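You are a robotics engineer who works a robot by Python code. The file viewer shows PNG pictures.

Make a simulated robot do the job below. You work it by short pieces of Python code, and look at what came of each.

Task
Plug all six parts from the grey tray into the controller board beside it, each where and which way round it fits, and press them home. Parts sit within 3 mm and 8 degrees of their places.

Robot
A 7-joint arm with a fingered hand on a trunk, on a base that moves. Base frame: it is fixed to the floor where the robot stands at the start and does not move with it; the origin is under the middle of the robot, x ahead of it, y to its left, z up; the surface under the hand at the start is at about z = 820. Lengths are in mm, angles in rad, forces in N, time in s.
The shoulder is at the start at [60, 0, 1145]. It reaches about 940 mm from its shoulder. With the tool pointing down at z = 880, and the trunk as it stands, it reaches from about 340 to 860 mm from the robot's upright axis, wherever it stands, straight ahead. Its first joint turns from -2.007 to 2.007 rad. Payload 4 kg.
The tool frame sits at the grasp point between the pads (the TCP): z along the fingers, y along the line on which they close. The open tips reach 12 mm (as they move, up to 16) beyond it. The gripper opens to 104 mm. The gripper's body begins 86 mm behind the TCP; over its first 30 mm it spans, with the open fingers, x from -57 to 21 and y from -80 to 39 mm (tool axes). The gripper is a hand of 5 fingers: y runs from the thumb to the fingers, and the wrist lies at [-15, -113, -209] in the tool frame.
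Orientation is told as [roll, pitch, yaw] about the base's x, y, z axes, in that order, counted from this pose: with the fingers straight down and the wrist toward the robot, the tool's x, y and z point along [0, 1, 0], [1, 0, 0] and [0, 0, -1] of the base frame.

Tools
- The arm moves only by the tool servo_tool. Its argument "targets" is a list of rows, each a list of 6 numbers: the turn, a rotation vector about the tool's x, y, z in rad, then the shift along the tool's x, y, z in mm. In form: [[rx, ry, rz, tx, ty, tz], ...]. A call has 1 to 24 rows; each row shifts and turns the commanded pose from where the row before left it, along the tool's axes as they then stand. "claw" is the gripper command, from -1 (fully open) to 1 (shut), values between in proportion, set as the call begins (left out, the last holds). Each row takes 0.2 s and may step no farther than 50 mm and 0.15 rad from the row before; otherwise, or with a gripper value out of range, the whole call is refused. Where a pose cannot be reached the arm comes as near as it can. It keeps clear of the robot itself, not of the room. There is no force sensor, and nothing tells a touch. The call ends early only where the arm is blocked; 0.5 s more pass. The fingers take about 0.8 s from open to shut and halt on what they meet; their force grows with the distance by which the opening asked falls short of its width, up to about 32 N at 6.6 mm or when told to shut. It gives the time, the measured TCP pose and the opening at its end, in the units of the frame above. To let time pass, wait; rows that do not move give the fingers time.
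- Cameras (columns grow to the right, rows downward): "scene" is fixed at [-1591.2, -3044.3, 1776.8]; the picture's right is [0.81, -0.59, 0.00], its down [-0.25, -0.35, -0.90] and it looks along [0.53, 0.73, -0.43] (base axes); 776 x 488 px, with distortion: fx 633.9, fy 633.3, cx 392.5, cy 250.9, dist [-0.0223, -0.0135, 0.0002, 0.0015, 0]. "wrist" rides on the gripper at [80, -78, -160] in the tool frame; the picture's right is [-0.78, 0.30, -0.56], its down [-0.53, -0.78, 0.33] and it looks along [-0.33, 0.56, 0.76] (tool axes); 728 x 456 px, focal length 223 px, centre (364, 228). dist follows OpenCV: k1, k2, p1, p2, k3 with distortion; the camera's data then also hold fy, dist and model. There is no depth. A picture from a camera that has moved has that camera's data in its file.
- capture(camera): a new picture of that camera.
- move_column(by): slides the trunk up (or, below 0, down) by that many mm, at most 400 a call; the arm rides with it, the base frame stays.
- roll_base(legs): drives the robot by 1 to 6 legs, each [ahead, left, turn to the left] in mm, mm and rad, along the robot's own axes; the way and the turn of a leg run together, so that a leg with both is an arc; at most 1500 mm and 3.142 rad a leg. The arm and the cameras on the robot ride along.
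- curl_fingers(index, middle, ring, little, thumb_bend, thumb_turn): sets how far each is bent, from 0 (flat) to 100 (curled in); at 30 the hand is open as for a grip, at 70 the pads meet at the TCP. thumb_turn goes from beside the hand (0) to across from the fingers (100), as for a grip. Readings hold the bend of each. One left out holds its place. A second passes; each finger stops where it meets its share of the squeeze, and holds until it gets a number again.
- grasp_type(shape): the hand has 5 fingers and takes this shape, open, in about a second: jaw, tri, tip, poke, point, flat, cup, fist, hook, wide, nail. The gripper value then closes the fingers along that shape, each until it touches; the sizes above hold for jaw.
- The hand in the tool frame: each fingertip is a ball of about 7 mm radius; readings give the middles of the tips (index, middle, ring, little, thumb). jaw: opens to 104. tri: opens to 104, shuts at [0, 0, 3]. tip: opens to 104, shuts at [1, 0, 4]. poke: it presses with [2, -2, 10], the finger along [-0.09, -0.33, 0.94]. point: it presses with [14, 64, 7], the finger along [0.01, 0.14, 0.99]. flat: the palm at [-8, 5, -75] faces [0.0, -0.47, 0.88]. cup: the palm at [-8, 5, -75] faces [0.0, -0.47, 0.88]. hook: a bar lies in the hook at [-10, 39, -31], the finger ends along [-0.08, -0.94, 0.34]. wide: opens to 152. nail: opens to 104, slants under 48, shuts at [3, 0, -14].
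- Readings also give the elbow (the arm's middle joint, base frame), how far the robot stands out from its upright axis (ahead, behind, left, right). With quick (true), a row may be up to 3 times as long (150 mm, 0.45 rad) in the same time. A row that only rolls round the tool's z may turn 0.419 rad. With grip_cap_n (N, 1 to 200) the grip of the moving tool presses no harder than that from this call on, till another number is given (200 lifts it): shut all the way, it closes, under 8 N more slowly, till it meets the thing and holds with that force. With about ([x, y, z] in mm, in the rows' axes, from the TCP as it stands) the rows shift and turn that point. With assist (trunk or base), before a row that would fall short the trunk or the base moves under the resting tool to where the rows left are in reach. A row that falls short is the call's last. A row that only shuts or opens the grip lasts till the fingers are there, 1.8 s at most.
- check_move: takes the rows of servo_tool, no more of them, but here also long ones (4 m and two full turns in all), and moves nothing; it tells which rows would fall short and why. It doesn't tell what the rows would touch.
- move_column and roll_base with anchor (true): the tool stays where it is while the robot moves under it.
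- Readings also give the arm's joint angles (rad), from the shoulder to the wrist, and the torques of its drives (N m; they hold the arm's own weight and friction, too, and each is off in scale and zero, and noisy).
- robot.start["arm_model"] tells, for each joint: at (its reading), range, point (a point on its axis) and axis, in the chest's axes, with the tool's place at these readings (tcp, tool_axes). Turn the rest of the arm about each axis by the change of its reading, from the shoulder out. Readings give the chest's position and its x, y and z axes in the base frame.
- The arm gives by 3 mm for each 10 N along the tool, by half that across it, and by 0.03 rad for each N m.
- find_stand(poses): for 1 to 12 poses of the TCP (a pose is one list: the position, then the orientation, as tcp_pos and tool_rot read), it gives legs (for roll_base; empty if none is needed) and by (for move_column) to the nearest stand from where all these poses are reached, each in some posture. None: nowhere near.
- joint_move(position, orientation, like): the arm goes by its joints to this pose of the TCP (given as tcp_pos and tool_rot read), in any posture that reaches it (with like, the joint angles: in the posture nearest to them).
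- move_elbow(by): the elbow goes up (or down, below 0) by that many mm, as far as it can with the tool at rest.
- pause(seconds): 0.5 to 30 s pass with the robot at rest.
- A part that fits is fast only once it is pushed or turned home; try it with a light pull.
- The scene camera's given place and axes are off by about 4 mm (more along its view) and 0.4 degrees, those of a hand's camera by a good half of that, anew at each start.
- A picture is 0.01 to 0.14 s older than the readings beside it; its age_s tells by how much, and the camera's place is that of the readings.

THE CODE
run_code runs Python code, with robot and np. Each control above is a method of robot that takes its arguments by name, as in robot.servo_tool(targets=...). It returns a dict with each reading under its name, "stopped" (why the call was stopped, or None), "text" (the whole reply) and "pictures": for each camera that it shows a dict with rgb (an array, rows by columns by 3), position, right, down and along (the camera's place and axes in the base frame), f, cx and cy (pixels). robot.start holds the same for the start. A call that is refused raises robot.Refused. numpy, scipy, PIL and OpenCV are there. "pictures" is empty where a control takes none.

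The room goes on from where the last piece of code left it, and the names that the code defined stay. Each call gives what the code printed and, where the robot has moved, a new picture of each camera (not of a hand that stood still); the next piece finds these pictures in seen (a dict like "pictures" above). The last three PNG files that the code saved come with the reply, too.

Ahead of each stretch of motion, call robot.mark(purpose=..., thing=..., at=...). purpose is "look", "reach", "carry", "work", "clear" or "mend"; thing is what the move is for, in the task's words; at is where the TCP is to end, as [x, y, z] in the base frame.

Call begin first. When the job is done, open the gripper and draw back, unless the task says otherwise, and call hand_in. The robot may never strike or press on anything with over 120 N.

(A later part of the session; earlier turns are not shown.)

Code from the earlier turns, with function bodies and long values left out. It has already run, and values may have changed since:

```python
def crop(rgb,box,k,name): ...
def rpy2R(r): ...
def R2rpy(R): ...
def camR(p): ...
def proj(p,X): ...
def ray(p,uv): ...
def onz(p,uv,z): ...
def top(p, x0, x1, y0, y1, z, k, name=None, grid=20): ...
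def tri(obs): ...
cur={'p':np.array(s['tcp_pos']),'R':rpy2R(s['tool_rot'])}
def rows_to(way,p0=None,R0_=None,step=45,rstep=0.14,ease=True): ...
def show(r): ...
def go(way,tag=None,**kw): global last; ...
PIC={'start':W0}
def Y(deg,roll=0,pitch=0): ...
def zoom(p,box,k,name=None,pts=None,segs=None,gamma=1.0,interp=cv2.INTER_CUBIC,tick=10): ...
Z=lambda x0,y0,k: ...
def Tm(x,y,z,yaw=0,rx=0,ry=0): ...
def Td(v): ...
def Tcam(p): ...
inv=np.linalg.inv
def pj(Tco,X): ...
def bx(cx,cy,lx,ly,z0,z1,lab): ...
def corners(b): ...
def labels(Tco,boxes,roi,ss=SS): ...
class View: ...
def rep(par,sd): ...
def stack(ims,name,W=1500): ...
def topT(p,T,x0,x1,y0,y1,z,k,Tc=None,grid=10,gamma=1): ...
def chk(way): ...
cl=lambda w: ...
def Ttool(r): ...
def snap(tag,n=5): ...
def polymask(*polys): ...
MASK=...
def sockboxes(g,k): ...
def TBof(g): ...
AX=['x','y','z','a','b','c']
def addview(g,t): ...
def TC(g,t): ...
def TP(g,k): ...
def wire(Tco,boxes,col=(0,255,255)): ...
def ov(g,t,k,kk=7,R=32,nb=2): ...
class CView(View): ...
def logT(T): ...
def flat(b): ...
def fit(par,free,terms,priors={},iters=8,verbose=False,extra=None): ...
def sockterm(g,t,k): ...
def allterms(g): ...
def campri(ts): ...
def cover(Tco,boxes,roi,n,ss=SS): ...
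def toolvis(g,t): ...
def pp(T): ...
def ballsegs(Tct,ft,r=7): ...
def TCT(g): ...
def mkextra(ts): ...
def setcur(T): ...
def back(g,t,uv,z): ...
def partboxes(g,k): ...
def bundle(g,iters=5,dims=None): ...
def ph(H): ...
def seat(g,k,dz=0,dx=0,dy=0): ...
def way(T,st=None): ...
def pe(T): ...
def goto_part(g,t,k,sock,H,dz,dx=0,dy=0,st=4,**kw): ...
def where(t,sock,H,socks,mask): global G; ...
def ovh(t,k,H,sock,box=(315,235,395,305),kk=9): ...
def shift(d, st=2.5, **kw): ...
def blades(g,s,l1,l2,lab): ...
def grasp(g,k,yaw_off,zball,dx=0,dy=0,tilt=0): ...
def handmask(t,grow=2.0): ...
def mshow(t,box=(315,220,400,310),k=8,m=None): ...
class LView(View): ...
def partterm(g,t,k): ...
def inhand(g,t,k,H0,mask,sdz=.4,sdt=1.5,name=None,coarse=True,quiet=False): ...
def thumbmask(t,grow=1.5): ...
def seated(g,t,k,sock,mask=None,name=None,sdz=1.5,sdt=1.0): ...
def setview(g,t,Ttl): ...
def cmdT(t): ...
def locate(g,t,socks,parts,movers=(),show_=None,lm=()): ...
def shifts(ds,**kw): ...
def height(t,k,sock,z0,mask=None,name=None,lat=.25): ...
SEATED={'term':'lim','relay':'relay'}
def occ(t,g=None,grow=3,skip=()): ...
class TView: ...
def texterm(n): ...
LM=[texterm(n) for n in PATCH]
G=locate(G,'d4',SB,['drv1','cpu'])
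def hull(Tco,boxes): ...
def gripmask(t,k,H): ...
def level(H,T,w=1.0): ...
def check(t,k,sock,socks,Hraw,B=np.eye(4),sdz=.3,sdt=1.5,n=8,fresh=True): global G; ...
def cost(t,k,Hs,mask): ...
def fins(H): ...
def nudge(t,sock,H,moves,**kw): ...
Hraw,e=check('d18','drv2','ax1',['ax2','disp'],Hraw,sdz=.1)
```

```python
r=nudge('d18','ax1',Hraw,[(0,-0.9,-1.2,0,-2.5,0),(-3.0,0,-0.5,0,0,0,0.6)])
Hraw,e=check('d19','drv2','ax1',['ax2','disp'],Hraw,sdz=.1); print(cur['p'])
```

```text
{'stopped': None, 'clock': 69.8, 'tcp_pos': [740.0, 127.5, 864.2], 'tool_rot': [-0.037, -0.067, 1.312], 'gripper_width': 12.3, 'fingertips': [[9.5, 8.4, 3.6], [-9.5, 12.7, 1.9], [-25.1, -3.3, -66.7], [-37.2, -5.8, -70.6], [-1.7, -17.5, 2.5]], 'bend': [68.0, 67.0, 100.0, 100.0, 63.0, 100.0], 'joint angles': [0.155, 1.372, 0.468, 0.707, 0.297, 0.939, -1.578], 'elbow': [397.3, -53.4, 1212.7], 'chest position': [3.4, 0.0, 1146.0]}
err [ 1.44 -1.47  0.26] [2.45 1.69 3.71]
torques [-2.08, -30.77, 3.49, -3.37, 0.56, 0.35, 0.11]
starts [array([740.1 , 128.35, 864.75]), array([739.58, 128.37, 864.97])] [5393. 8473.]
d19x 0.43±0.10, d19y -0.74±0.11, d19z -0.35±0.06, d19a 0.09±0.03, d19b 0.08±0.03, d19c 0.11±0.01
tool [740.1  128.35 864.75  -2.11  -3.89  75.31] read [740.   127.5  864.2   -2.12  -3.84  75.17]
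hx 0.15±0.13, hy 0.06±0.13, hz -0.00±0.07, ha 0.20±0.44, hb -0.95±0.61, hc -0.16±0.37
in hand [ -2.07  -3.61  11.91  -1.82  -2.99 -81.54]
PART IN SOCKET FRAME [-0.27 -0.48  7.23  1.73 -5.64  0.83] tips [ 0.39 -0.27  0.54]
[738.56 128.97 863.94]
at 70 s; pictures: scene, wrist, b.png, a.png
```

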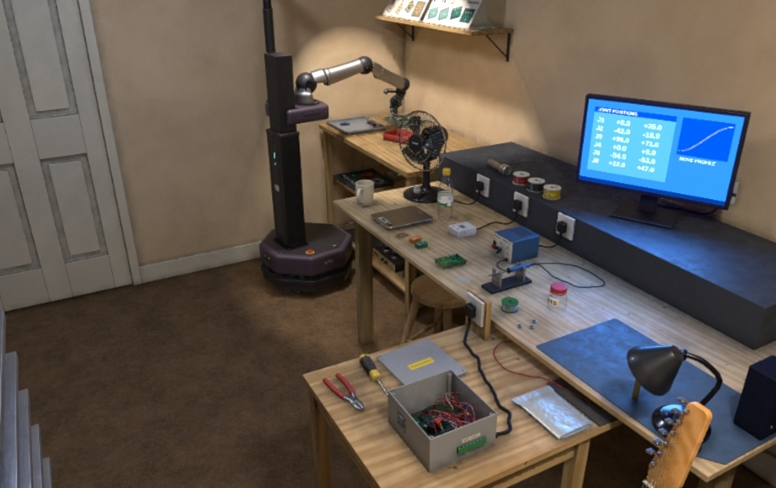

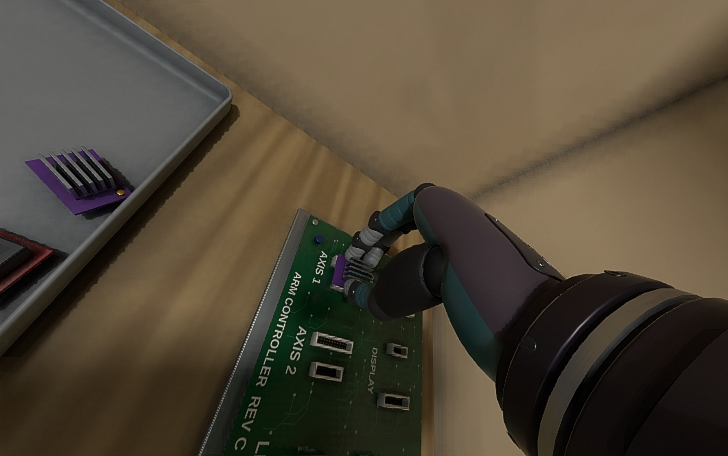

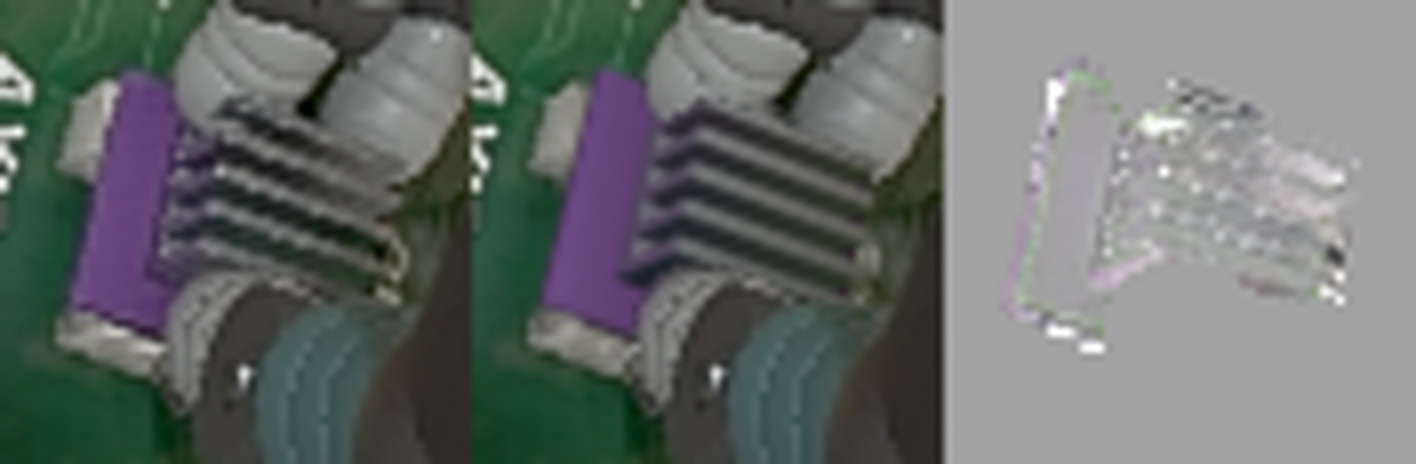

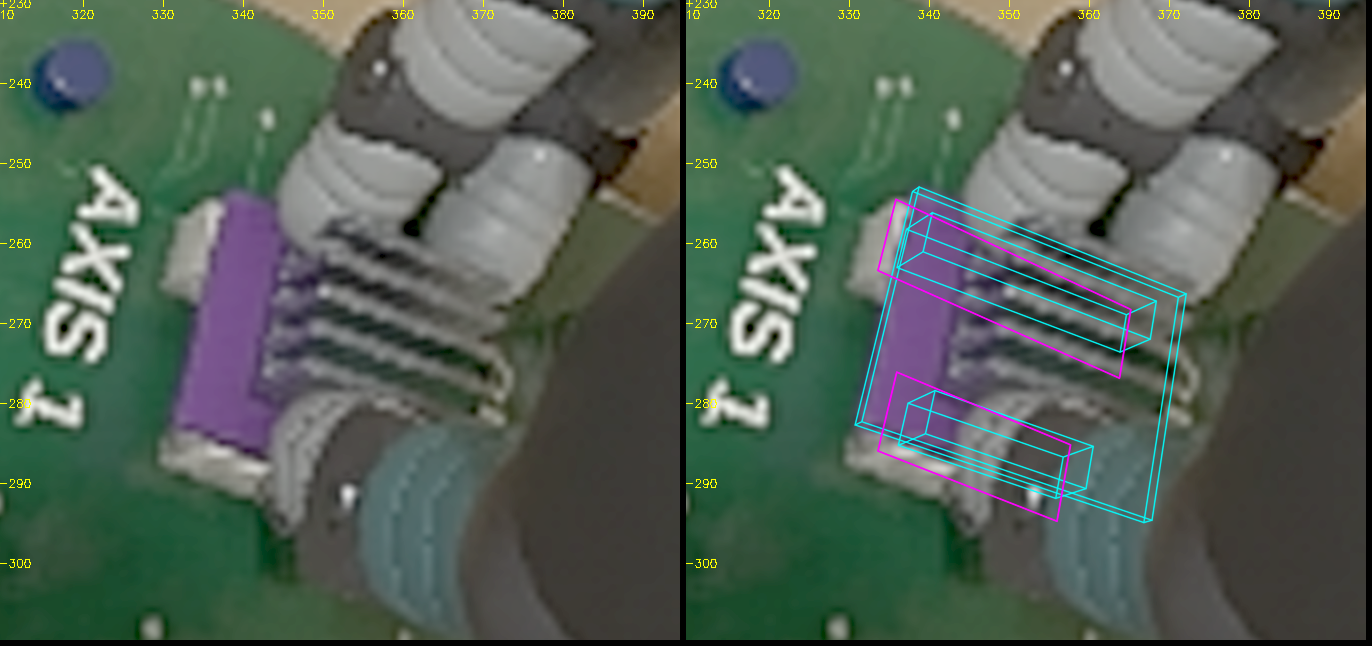

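```python
r=nudge('d19','ax1',Hraw,[(-0.5,-0.2,2.2,0,0,0,0.8),(0,0,0,0,0,0)])
Hraw,e=check('d20','drv2','ax1',['ax2','disp'],Hraw,sdz=.1); print(cur['p'])
```

```text
{'stopped': None, 'clock': 70.8, 'tcp_pos': [739.7, 128.0, 865.9], 'tool_rot': [-0.036, -0.067, 1.312], 'gripper_width': 13.0, 'fingertips': [[9.5, 8.4, 3.6], [-9.5, 12.7, 1.9], [-25.1, -3.3, -66.7], [-37.2, -5.8, -70.6], [-1.4, -17.1, 2.1]], 'bend': [68.0, 67.0, 100.0, 100.0, 63.0, 100.0], 'joint angles': [0.157, 1.368, 0.469, 0.714, 0.297, 0.937, -1.578], 'elbow': [397.4, -55.2, 1216.4], 'chest position': [3.7, 0.1, 1145.9]}
err [ 1.66 -0.84 -0.24] [2.71 2.66 3.78]
torques [-2.07, -32.37, 3.63, -4.94, 0.77, 0.44, 0.19]
starts [array([739.34, 128.37, 865.05]), array([739.34, 128.37, 865.05])] [5389. 5389.]
d20x 0.46±0.09, d20y -0.81±0.11, d20z -0.28±0.05, d20a 0.12±0.03, d20b 0.11±0.03, d20c 0.10±0.01
tool [739.34 128.37 865.05  -2.02  -3.86  75.35] read [739.7  128.   865.9   -2.06  -3.84  75.17]
hx 0.05±0.14, hy -0.00±0.13, hz -0.00±0.07, ha -0.03±0.43, hb -0.29±0.66, hc -0.05±0.40
in hand [ -2.08  -3.6   11.91  -1.98  -3.81 -81.82]
PART IN SOCKET FRAME [-1.04 -0.55  7.53  1.57 -6.35  0.55] tips [-0.3  -0.36  0.85]
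[738.04 128.84 866.14]
at 71 s; pictures: scene, wrist, b.png, a.png
```

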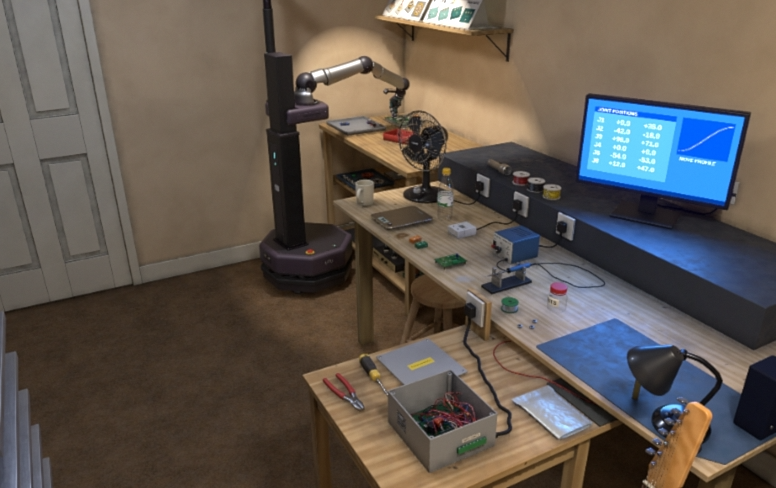

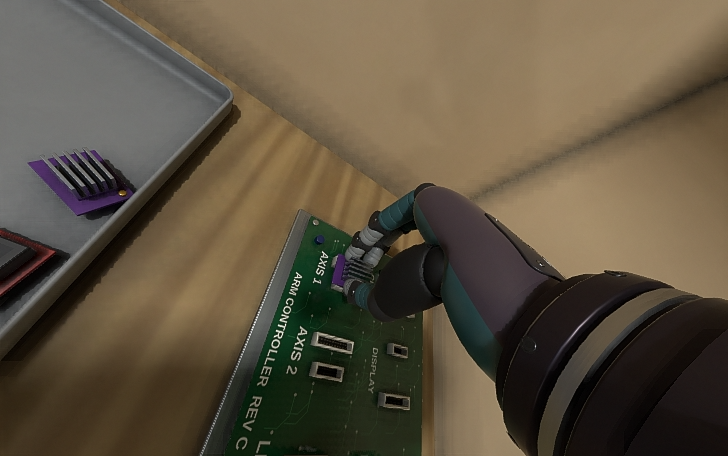

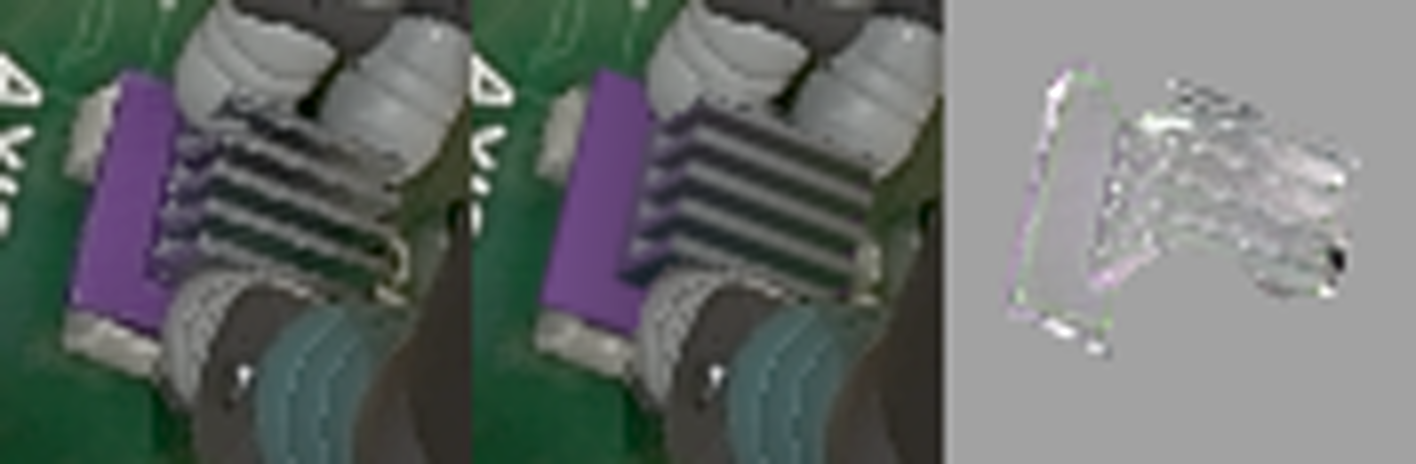

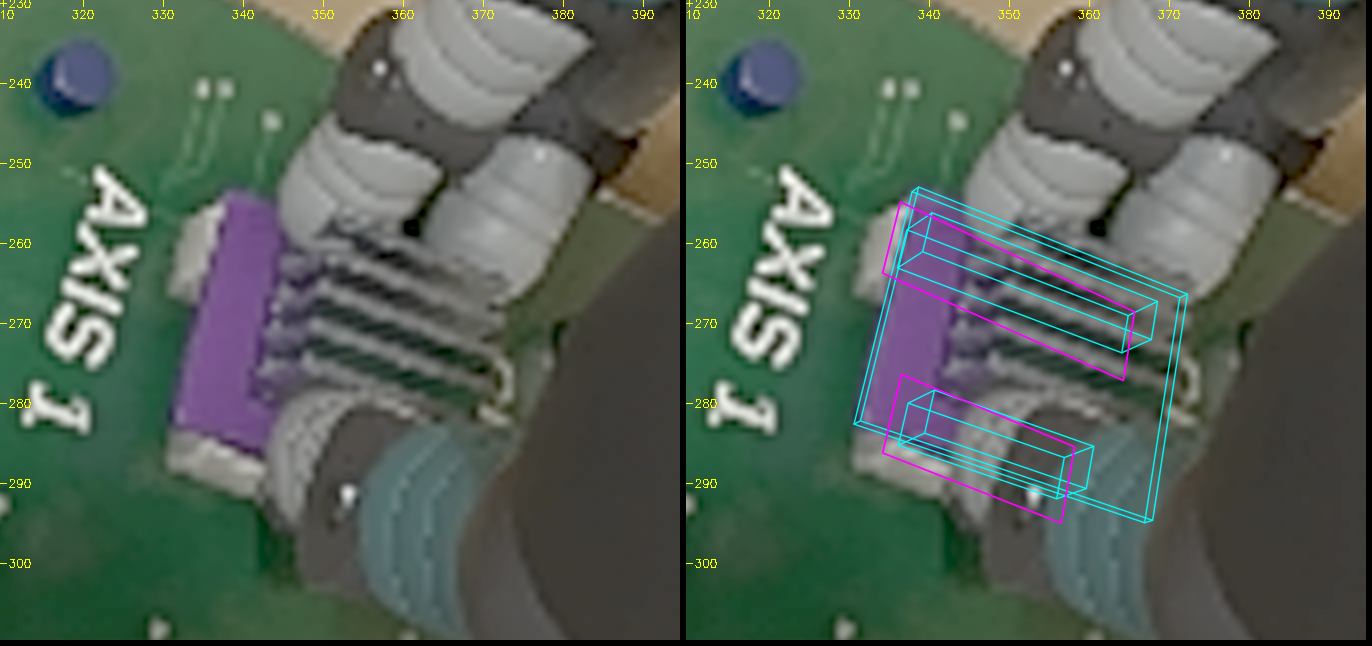

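```python
r=nudge('d20','ax1',Hraw,[(-0.3,0,0,0,0,0),(0,-0.2,-1.5,-1.0,4.5,0,0.6),(0.5,0,-3.0,0,0,0,1.5)])
Hraw,e=check('d21','drv2','ax1',['ax2','disp'],Hraw,sdz=.1); print(cur['p'])
```

```text
{'stopped': None, 'clock': 72.6, 'tcp_pos': [740.5, 127.9, 866.1], 'tool_rot': [0.04, -0.04, 1.307], 'gripper_width': 13.2, 'fingertips': [[9.5, 8.4, 3.6], [-9.5, 12.7, 1.9], [-25.1, -3.3, -66.7], [-37.2, -5.8, -70.6], [-1.0, -17.8, 3.2]], 'bend': [68.0, 67.0, 100.0, 100.0, 63.0, 100.0], 'joint angles': [0.11, 1.433, 0.436, 0.552, 0.281, 1.075, -1.489], 'elbow': [404.3, -38.5, 1194.5], 'chest position': [3.1, 0.0, 1146.1]}
err [ 0.78 -0.85  4.34] [3.69 2.83 2.57]
torques [-2.22, -28.15, 2.32, -3.66, 0.4, 0.16, 0.09]
starts [array([740.82, 128.74, 864.39]), array([739.2 , 128.87, 865.11])] [ 5365. 13511.]
d21x -0.20±0.10, d21y -1.06±0.12, d21z 0.87±0.05, d21a 0.10±0.03, d21b -0.02±0.03, d21c 0.09±0.01
tool [740.82 128.74 864.39   2.17  -2.22  75.03] read [740.5  127.9  866.1    2.29  -2.29  74.89]
hx -0.03±0.14, hy -0.02±0.13, hz -0.00±0.07, ha -0.06±0.44, hb 0.22±0.61, hc 0.04±0.39
in hand [ -2.06  -3.57  11.92  -2.19  -3.19 -82.48]
PART IN SOCKET FRAME [-0.56 -0.19  6.79  0.29 -1.33 -0.1 ] tips [-0.4  -0.16  0.08]
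[739.72 128.75 861.76]
at 73 s; pictures: scene, wrist, b.png, a.png
```

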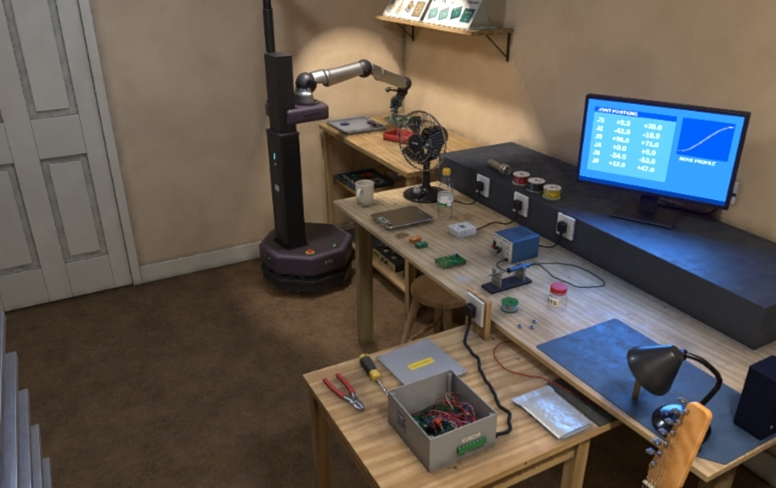

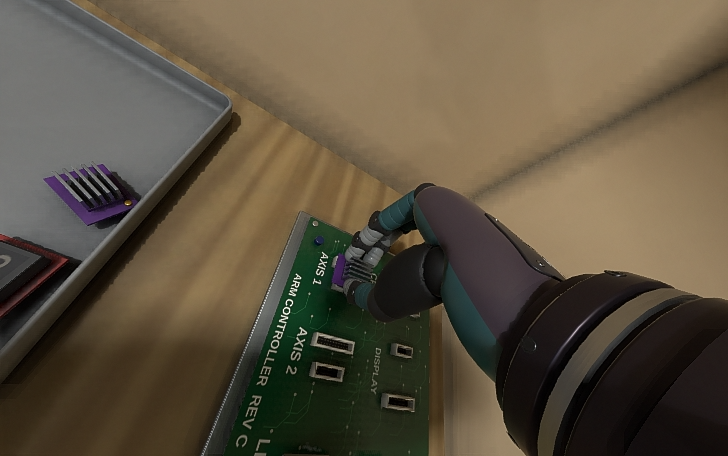

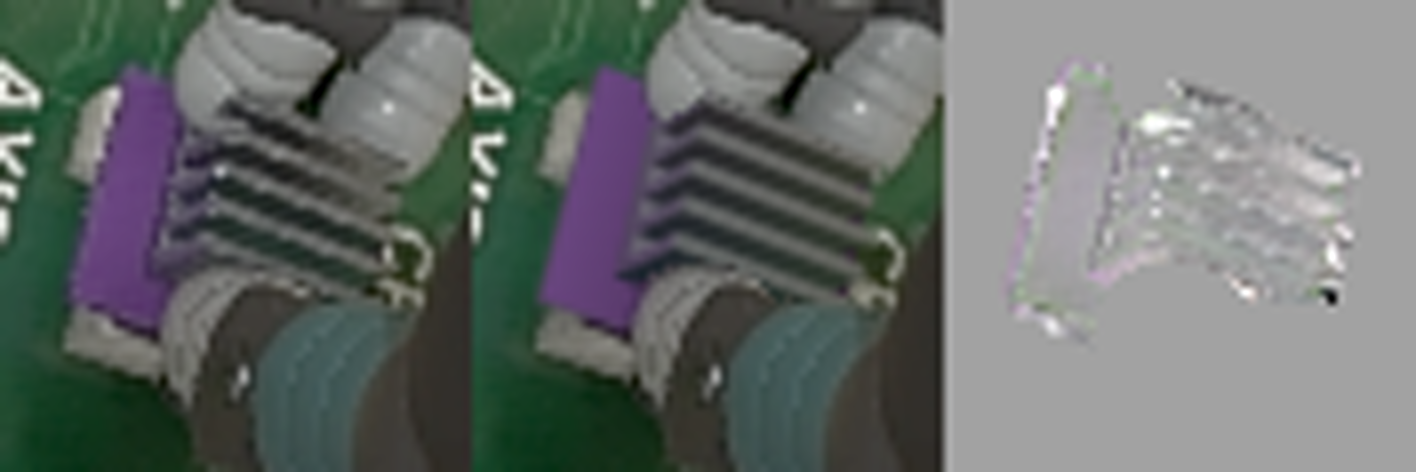

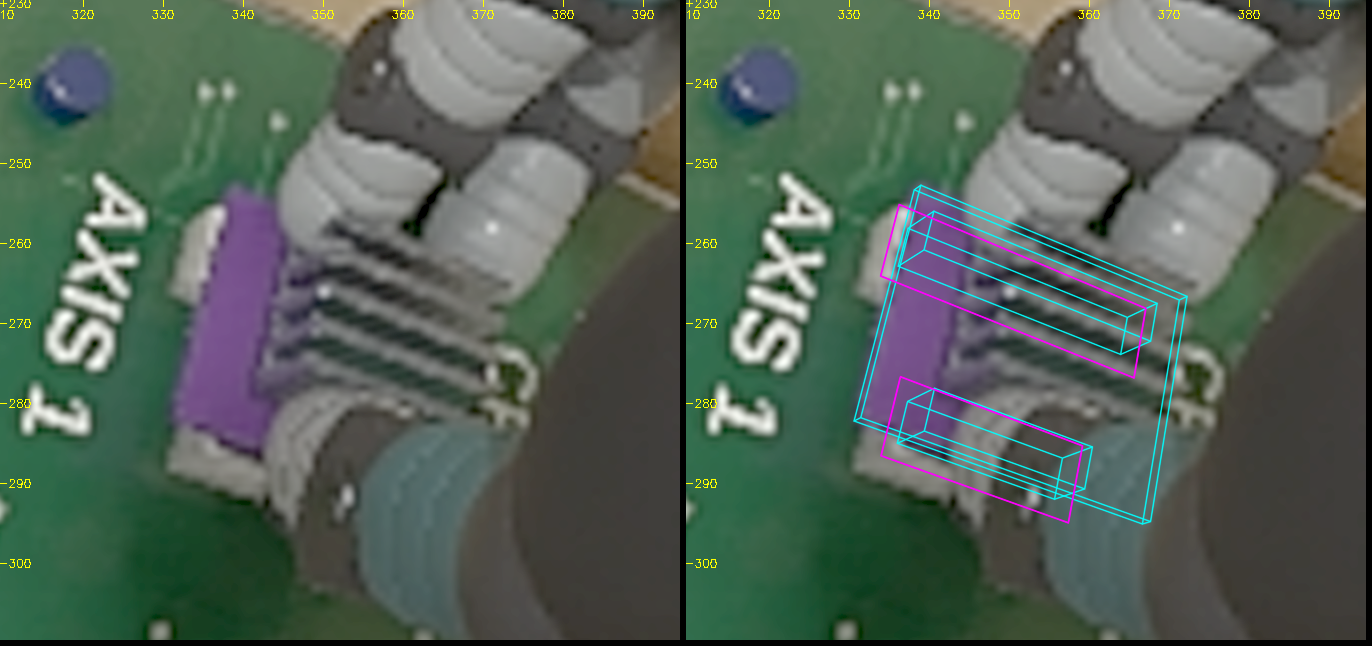

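```python
r=nudge('d21','ax1',Hraw,[(0.3,0,-1,0,0,0,.5),(0.3,0,-12,0,0,0,1.8)],grip_cap_n=28)
Hraw,e=check('d22','drv2','ax1',['ax2','disp'],Hraw,sdz=1); print(cur['p'])
height('d21','drv2','ax1',5,gripmask('d21','drv2',Hraw));height('d22','drv2','ax1',1,gripmask('d22','drv2',Hraw),name='c.png')
```

```text
{'stopped': None, 'clock': 74.9, 'tcp_pos': [740.9, 128.1, 859.6], 'tool_rot': [0.039, -0.046, 1.306], 'gripper_width': 9.0, 'fingertips': [[6.2, 8.6, 4.2], [-8.6, 11.0, 1.8], [-25.1, -3.3, -66.7], [-37.5, -6.2, -71.1], [-0.3, -16.9, 3.4]], 'bend': [68.0, 68.0, 100.0, 100.0, 63.0, 100.0], 'joint angles': [0.103, 1.461, 0.438, 0.515, 0.281, 1.087, -1.491], 'elbow': [404.6, -36.9, 1185.5], 'chest position': [0.8, 1.1, 1146.3]}
err [ 0.59 -0.57 10.84] [9.22 0.29 1.54]
torques [-1.42, -18.12, 0.22, -1.63, -0.94, -1.38, -0.24]
starts [array([741.4 , 128.67, 858.64]), array([739.02, 128.9 , 859.01])] [ 5277. 14683.]
d22x 0.61±0.10, d22y -0.14±0.12, d22z 0.16±0.05, d22a 0.08±0.03, d22b 0.10±0.03, d22c 0.16±0.01
tool [741.4  128.67 858.64   2.23  -2.51  75.03] read [740.9  128.1  859.6    2.23  -2.64  74.83]
hx -0.17±0.26, hy -0.10±0.27, hz 0.13±0.51, ha -0.15±0.40, hb 0.54±0.64, hc 0.08±0.41
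in hand [ -1.76  -3.74  11.6   -2.97  -1.71 -83.32]
PART IN SOCKET FRAME [-0.29 -0.28  1.35 -0.22  0.21 -0.88] tips [-0.32 -0.3  -5.37]
[740.31 128.67 848.76]
d21 height hx -0.08±0.07, hy 0.07±0.07, hz 5.81±0.21, ha -0.30±0.31, hb -0.58±0.40, hc -0.27±0.31
d22 height hx -0.01±0.07, hy 0.00±0.08, hz 0.84±0.21, ha -0.07±0.30, hb 0.08±0.40, hc -0.72±0.30
at 75 s; pictures: scene, wrist, b.png, a.png, c.png
```

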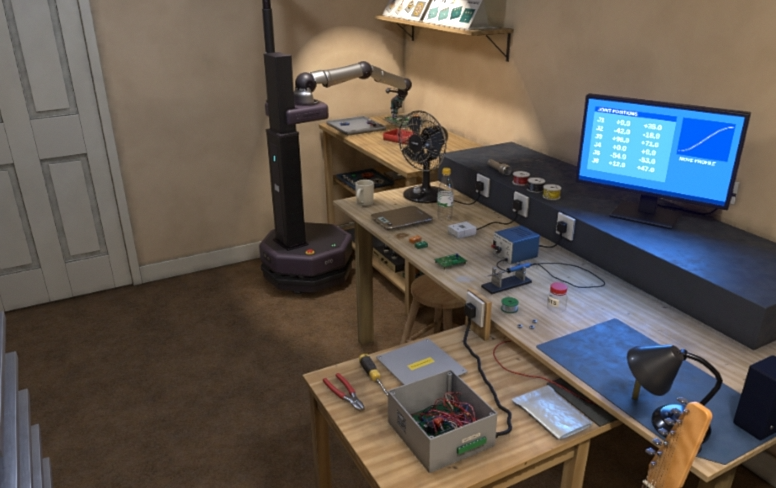

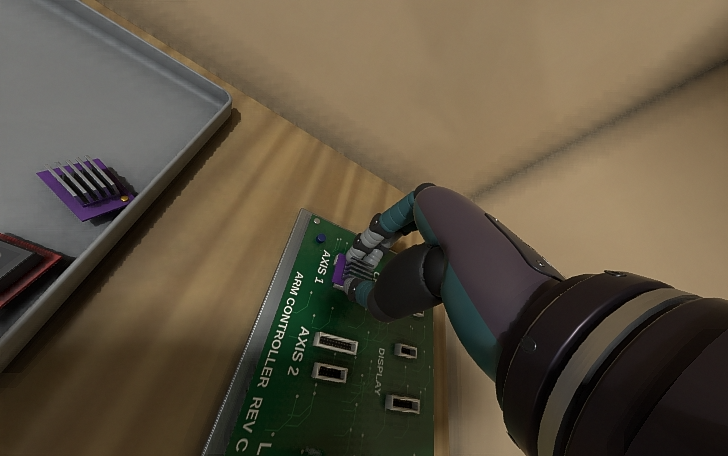

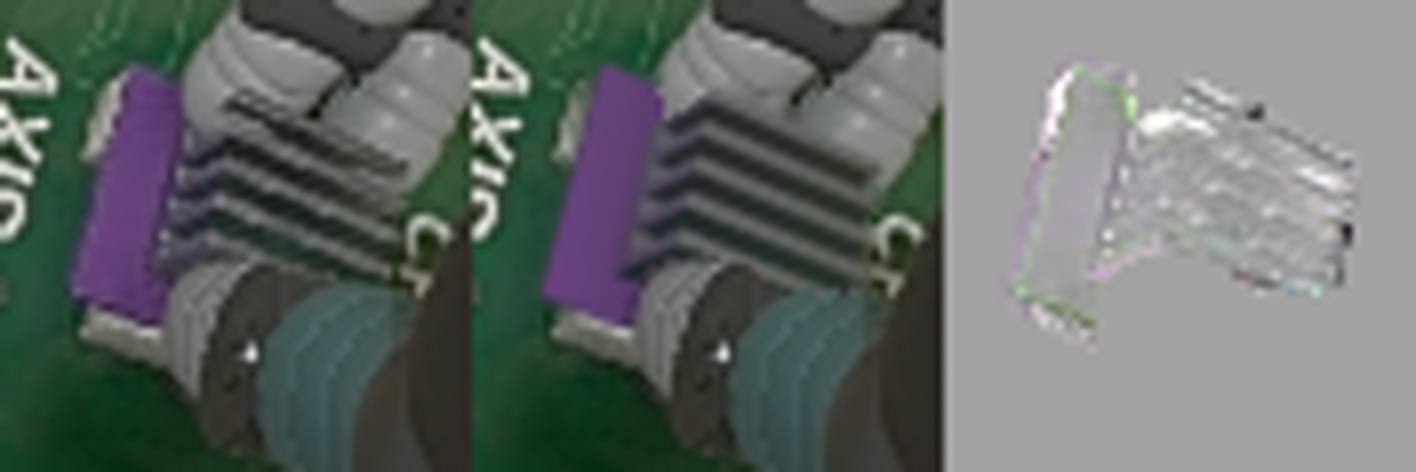

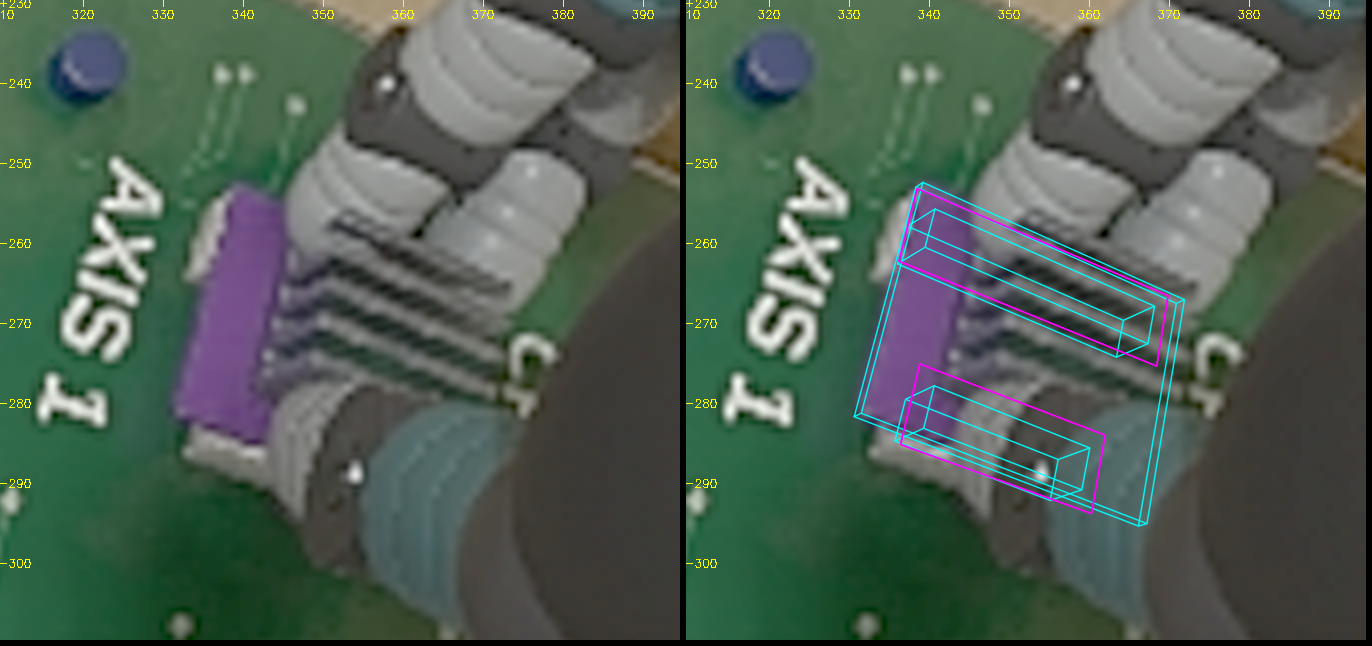

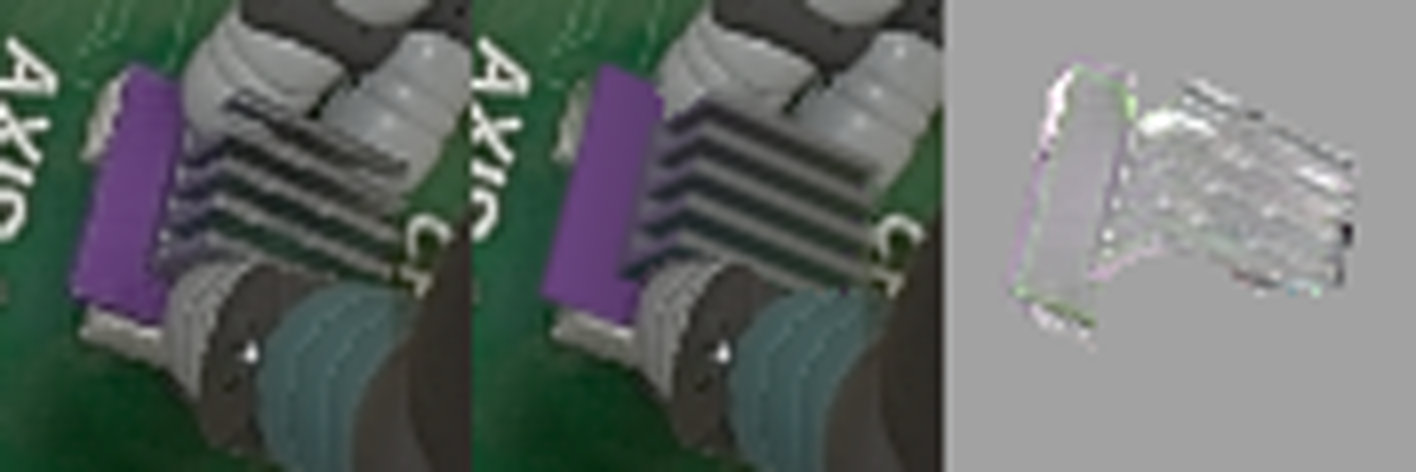

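```python
r=nudge('d22','ax1',Hraw,[(0,0,-2.5,0,0,0,2.5)])
snap('d23'); MASK['d23']=MASK['d22']; G=locate(G,'d23',['ax2','disp'],[],lm=LM); height('d23','drv2','ax1',1,gripmask('d23','drv2',Hraw))
robot.mark(purpose='clear',thing='axis driver in AXIS 1',at=(cur['p']+[0,0,45]).tolist())
r=nudge('d23','ax1',Hraw,[(0.5,0,12.8,0,0,0,4.5)])
r=robot.servo_tool(targets=[[0]*6],claw=cl(28)); last=r; show(r)
snap('d24'); MASK['d24']=MASK['d22']|handmask('d24'); G=locate(G,'d24',['ax2','disp'],[],lm=LM); height('d24','drv2','ax1',1,gripmask('d24','drv2',inv(toolvis(G,'d24'))@seat(G,'ax1',.8)))
SEATED['drv2']='ax1'
TT=Tm(575,110,0,-7.3)
stack([topT(PIC[t],TT,-35,25,-60,70,839,5,TC(G,t),gamma=.7) for t in('start','t1','t4','t5','d9','d1')],'a.png')
```

```text
{'stopped': None, 'clock': 75.3, 'tcp_pos': [740.5, 128.3, 859.6], 'tool_rot': [0.039, -0.046, 1.306], 'gripper_width': 9.1, 'fingertips': [[6.7, 8.6, 5.0], [-9.5, 11.4, 1.8], [-25.1, -3.3, -66.7], [-37.5, -6.2, -71.1], [-0.3, -16.9, 3.4]], 'bend': [68.0, 68.0, 100.0, 100.0, 63.0, 100.0], 'joint angles': [0.103, 1.461, 0.438, 0.515, 0.281, 1.087, -1.491], 'elbow': [404.6, -36.9, 1185.5], 'chest position': [0.5, 1.1, 1146.3]}
err [ 0.19 -0.37 13.34] [9.22 0.29 1.54]
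torques [-1.28, -15.71, 0.09, -0.82, -1.04, -1.7, -0.37]
starts [array([740.89, 128.84, 858.59]), array([738.39, 129.1 , 858.22])] [ 5231. 14895.]
d23x 0.63±0.10, d23y -0.28±0.11, d23z 0.21±0.05, d23a 0.12±0.03, d23b 0.12±0.03, d23c 0.18±0.01
tool [740.89 128.84 858.59   2.27  -2.55  75.06] read [740.5  128.3  859.6    2.23  -2.64  74.83]
d23 height hx -0.02±0.08, hy 0.01±0.08, hz 0.82±0.22, ha -0.03±0.31, hb 0.03±0.40, hc -0.91±0.31
{'stopped': None, 'clock': 76.3, 'tcp_pos': [741.2, 128.6, 859.1], 'tool_rot': [0.045, -0.039, 1.309], 'gripper_width': 8.8, 'fingertips': [[7.3, 8.9, 4.7], [-9.5, 11.4, 1.8], [-25.1, -3.3, -66.7], [-37.5, -6.2, -71.1], [-2.5, -16.7, 2.6]], 'bend': [67.0, 68.0, 100.0, 100.0, 63.0, 100.0], 'joint angles': [0.106, 1.447, 0.436, 0.536, 0.279, 1.084, -1.489], 'elbow': [404.4, -40.8, 1189.1], 'chest position': [2.4, -0.5, 1145.4]}
err [ 0.39 -0.01  0.04] [4.03 7.92 4.76]
torques [-0.88, -33.02, 3.1, -5.12, 0.77, -0.27, -0.06]
{'stopped': None, 'clock': 77.7, 'tcp_pos': [741.2, 128.9, 859.0], 'tool_rot': [0.04, -0.041, 1.306], 'gripper_width': 29.1, 'fingertips': [[9.4, 20.8, 3.8], [-9.0, 21.1, 4.5], [-24.7, -5.1, -57.7], [-36.5, -7.4, -62.8], [-0.8, -22.0, 3.4]], 'bend': [59.0, 60.0, 96.0, 97.0, 59.0, 100.0], 'joint angles': [0.11, 1.443, 0.438, 0.546, 0.279, 1.073, -1.492], 'elbow': [402.8, -36.9, 1189.1], 'chest position': [2.5, -0.3, 1145.7]}
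starts [array([740.68, 129.03, 858.85]), array([740.68, 129.03, 858.85])] [5371. 5370.]
d24x -0.21±0.10, d24y 0.40±0.12, d24z -0.11±0.05, d24a 0.19±0.03, d24b 0.00±0.03, d24c 0.18±0.01
tool [740.68 129.03 858.85   2.34  -2.26  75.03] read [741.2  128.9  859.     2.29  -2.35  74.83]
d24 height hx 0.02±0.07, hy -0.02±0.07, hz 0.87±0.19, ha 0.04±0.26, hb 0.09±0.37, hc -1.00±0.27
at 78 s; pictures: scene, wrist, a.png
```

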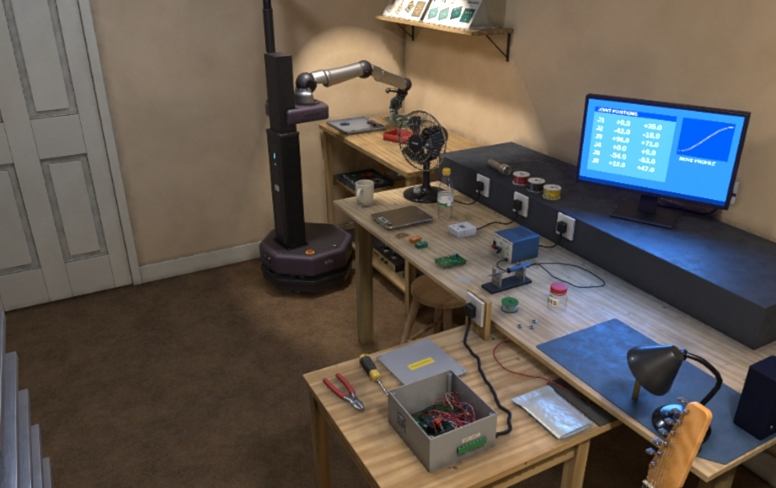

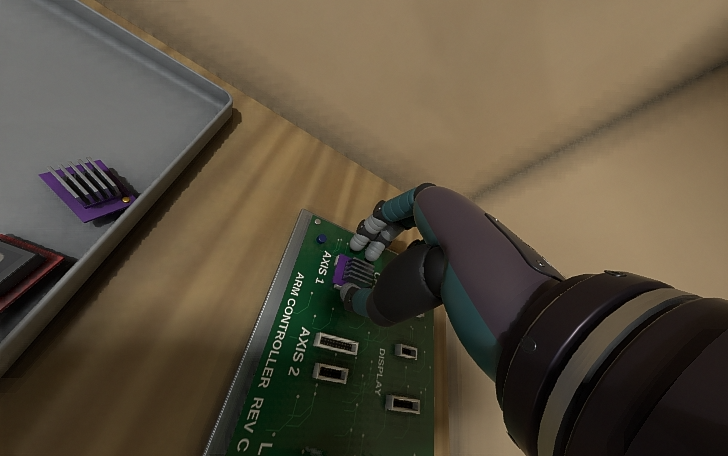

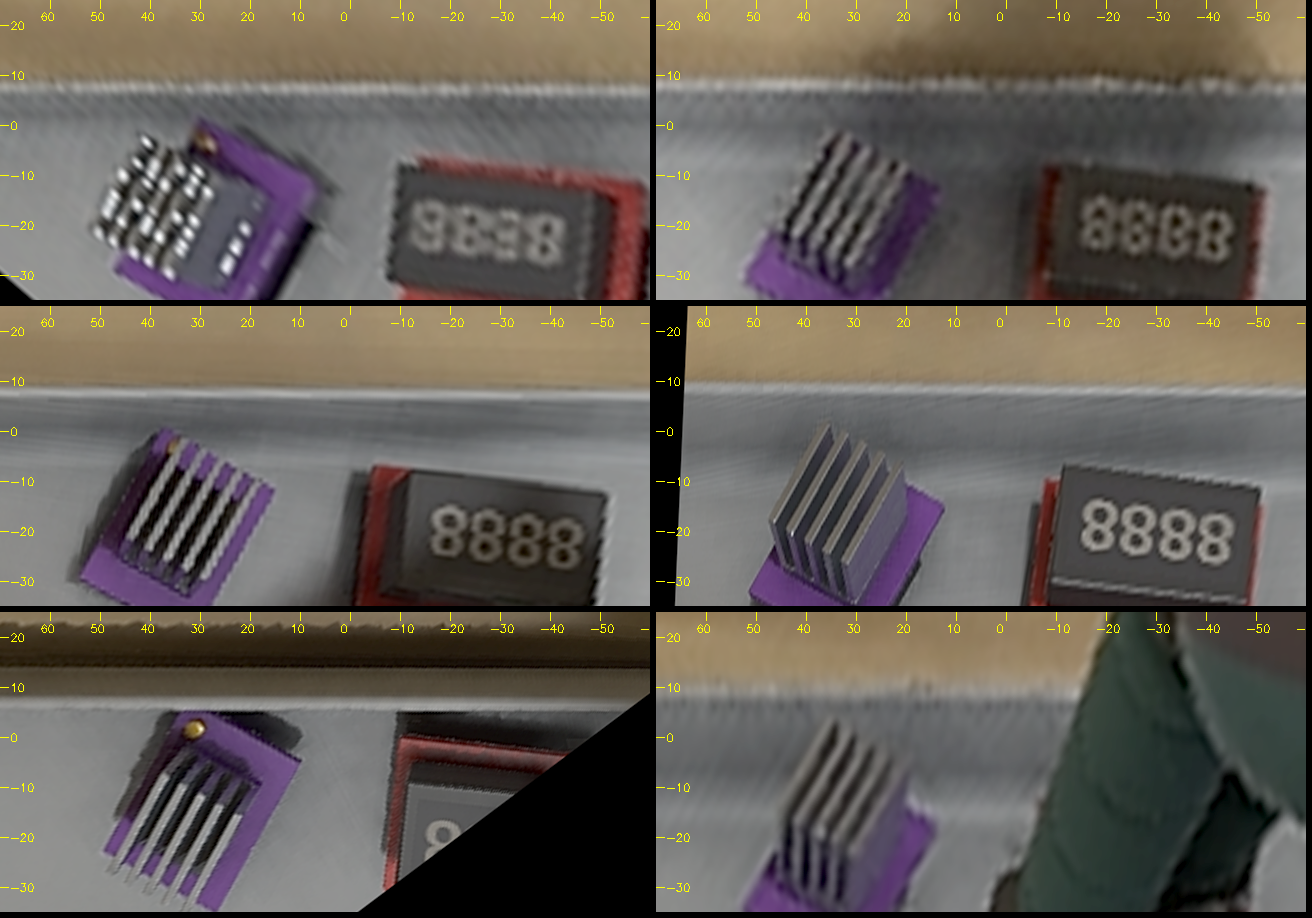

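```python
setcur(toolvis(G,'d24'))
Tg=grasp(G,'drv1',95,10.3,dx=-1.2); print(pp(Tg)); q=Tg[:3,3]; p0=cur['p'].copy()
print('middle finger to rim',5.7-6.8-(inv(TT)@Tg@[-9,19.5,4,1])[0])
r=go([(p0+[0,0,20],cur['R'],10)])
robot.mark(purpose='reach',thing='second purple axis driver',at=q.tolist())
r=go([(p0+[-18,2,33],Y(73),22),(q+[30,-3,44],Y(60),35),(q+[4,0,32],Tg[:3,:3],20),(q+[0,0,20],Tg[:3,:3],7)],claw=cl(25))
snap('e1'); addview(G,'e1'); MASK['e1']=handmask('e1')|occ('e1')
g=locate(dict(G),'e1',['ax2'],['cpu','disp'],['drv1'],lm=LM,show_='b.png'); print(G['drv1X'],G['drv1Y'],G['drv1A'])
```

```text
[560.02 146.44 843.5    0.     0.    58.37]
middle finger to rim 2.156970197439316
{'stopped': None, 'clock': 78.9, 'tcp_pos': [741.2, 127.8, 877.6], 'tool_rot': [0.04, -0.041, 1.306], 'gripper_width': 29.0, 'fingertips': [[9.4, 20.8, 3.8], [-9.0, 21.1, 4.5], [-25.0, -6.2, -55.3], [-35.9, -7.8, -61.8], [-0.8, -22.0, 3.4]], 'bend': [59.0, 60.0, 95.0, 96.0, 59.0, 100.0], 'joint angles': [0.113, 1.405, 0.438, 0.565, 0.279, 1.087, -1.475], 'elbow': [403.1, -40.5, 1204.3], 'chest position': [2.6, -0.3, 1145.7]}
err [ 0.52 -1.23 -1.25] [ 1.33 -1.3  -3.52]
{'stopped': None, 'clock': 82.1, 'tcp_pos': [561.9, 146.5, 862.4], 'tool_rot': [-0.003, 0.003, 1.019], 'gripper_width': 23.1, 'fingertips': [[9.0, 20.5, 4.0], [-9.1, 18.9, 3.6], [-25.0, -6.2, -55.3], [-36.7, -8.6, -61.2], [0.1, -19.9, 2.8]], 'bend': [60.0, 60.0, 95.0, 96.0, 61.0, 100.0], 'joint angles': [0.326, 0.972, 0.565, 1.707, 0.438, 0.23, -1.494], 'elbow': [337.2, -92.8, 1343.9], 'chest position': [2.0, 1.4, 1145.5]}
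err [ 1.88  0.06 -1.1 ] [-4.13 -0.98  0.23]
starts [array([560.44, 147.51, 863.34]), array([560.4 , 147.52, 863.36])] [4785. 4782.]
e1x -0.61±0.13, e1y -1.45±0.19, e1z 0.72±0.07, e1a 0.21±0.05, e1b 0.09±0.04, e1c 0.03±0.01, drv1X 561.14±0.15, drv1Y 145.05±0.12, drv1A -36.60±0.55
tool [560.4  147.52 863.36  -0.29   0.2   58.37] read [561.9  146.5  862.4   -0.17   0.17  58.38]
561.0064071005219 145.00126681036753 -36.62832560614961
at 82 s; pictures: scene, wrist, b.png
```

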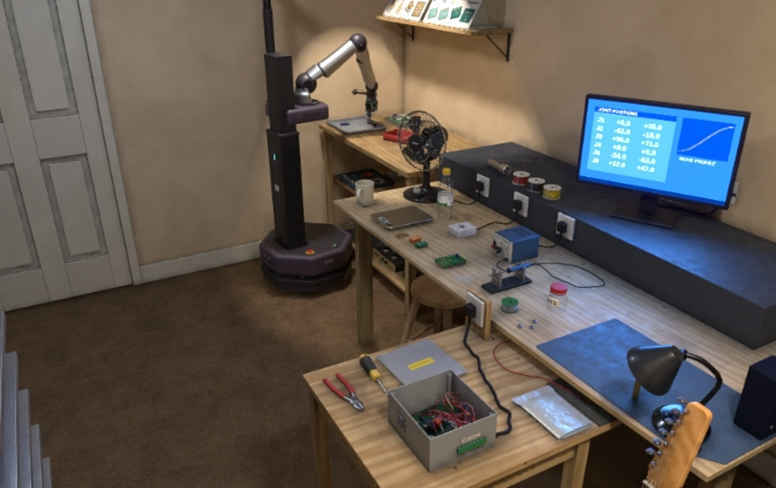

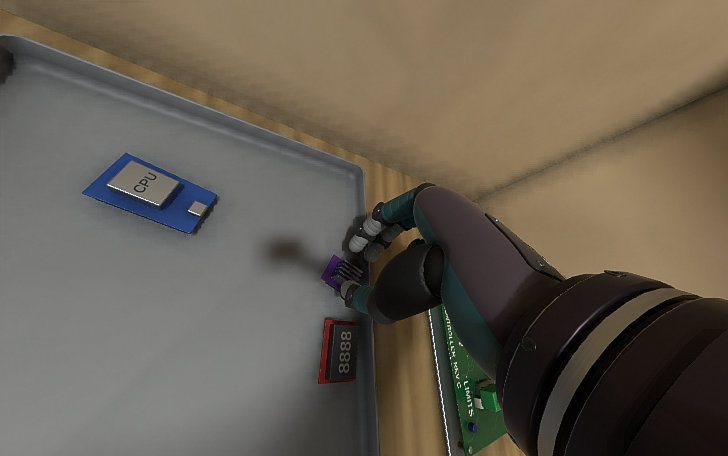

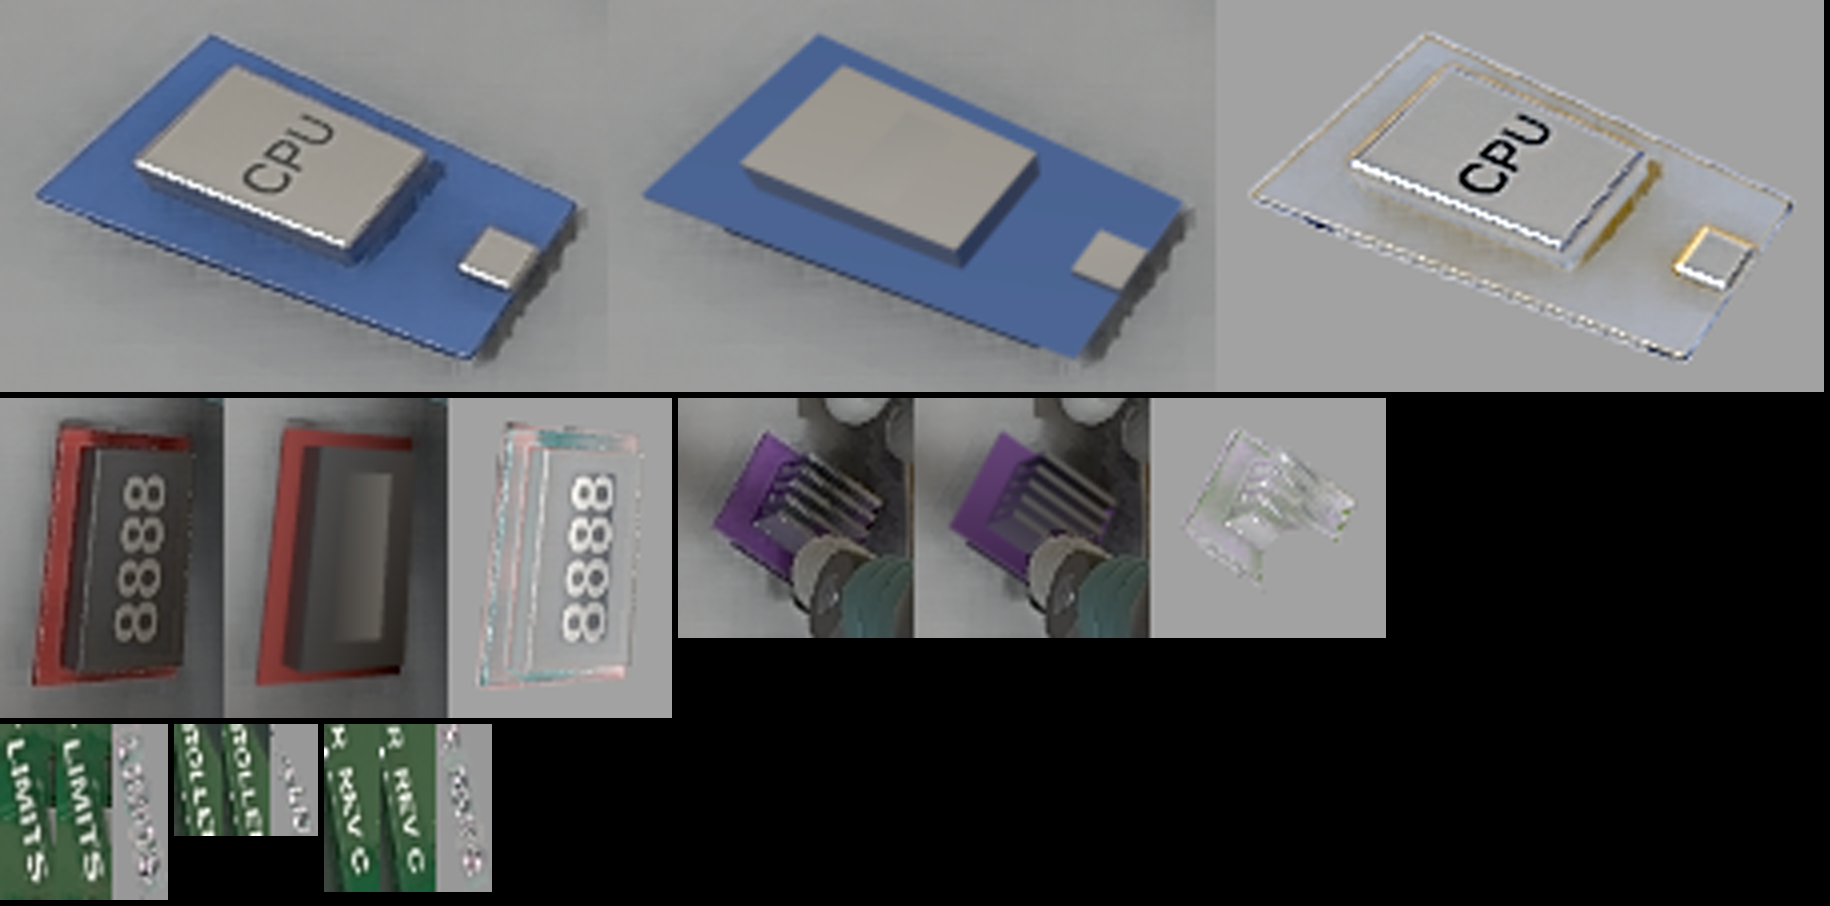

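```python
for a in AX: G['e1'+a]=g['e1'+a]
setcur(toolvis(G,'e1'))
r=go([(q+[-.1,-.2,16],Tg[:3,:3],4),(q+[-.1,-.2,0],Tg[:3,:3],5.5)])
snap('e2',8); addview(G,'e2'); MASK['e2']=thumbmask('e2')|polymask([(345,190),(420,180),(420,235),(390,243),(350,236)])|occ('e2')
g=locate(dict(G),'e2',[],['cpu','disp'],['drv1'],lm=LM)
for a in AX: G['e2'+a]=g['e2'+a]
print(ph(inv(toolvis(g,'e2'))@TP(g,'drv1')))
Tco=inv(TC(G,'e2'))@TP(G,'cpu'); uv=pj(Tco,corners(partboxes(G,'cpu')[0])); lo=uv.min(0)-8; hi=uv.max(0)+8
zoom(PIC['e2'],(*lo,*hi),9,'b.png',gamma=.7)
zoom(PIC['e2'],(310,215,410,315),9,'a.png',gamma=.5);
```

```text
{'stopped': None, 'clock': 83.5, 'tcp_pos': [559.0, 146.2, 843.8], 'tool_rot': [0.006, -0.004, 1.02], 'gripper_width': 23.0, 'fingertips': [[9.0, 20.5, 4.0], [-9.1, 18.9, 3.6], [-25.0, -6.2, -55.3], [-36.7, -8.6, -61.2], [0.1, -19.9, 2.8]], 'bend': [60.0, 61.0, 95.0, 96.0, 61.0, 100.0], 'joint angles': [0.353, 1.035, 0.588, 1.696, 0.424, 0.202, -1.525], 'elbow': [340.8, -103.8, 1324.1], 'chest position': [1.9, 1.3, 1145.5]}
err [-0.92 -0.04  0.3 ] [6.55 3.02 1.23]
starts [array([558.92, 146.36, 843.68]), array([558.98, 146.34, 843.65])] [5419. 5428.]
e2x -0.05±0.11, e2y -0.23±0.17, e2z -0.62±0.07, e2a 0.06±0.05, e2b -0.02±0.04, e2c 0.06±0.01, drv1X 561.30±0.12, drv1Y 145.01±0.09, drv1A -36.46±0.48
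tool [558.92 146.36 843.68   0.27  -0.35  58.43] read [559.   146.2  843.8    0.34  -0.23  58.44]
[ -2.8    0.02  13.07  -0.32  -0.3  -94.89]
at 83 s; pictures: scene, wrist, b.png, a.png
```

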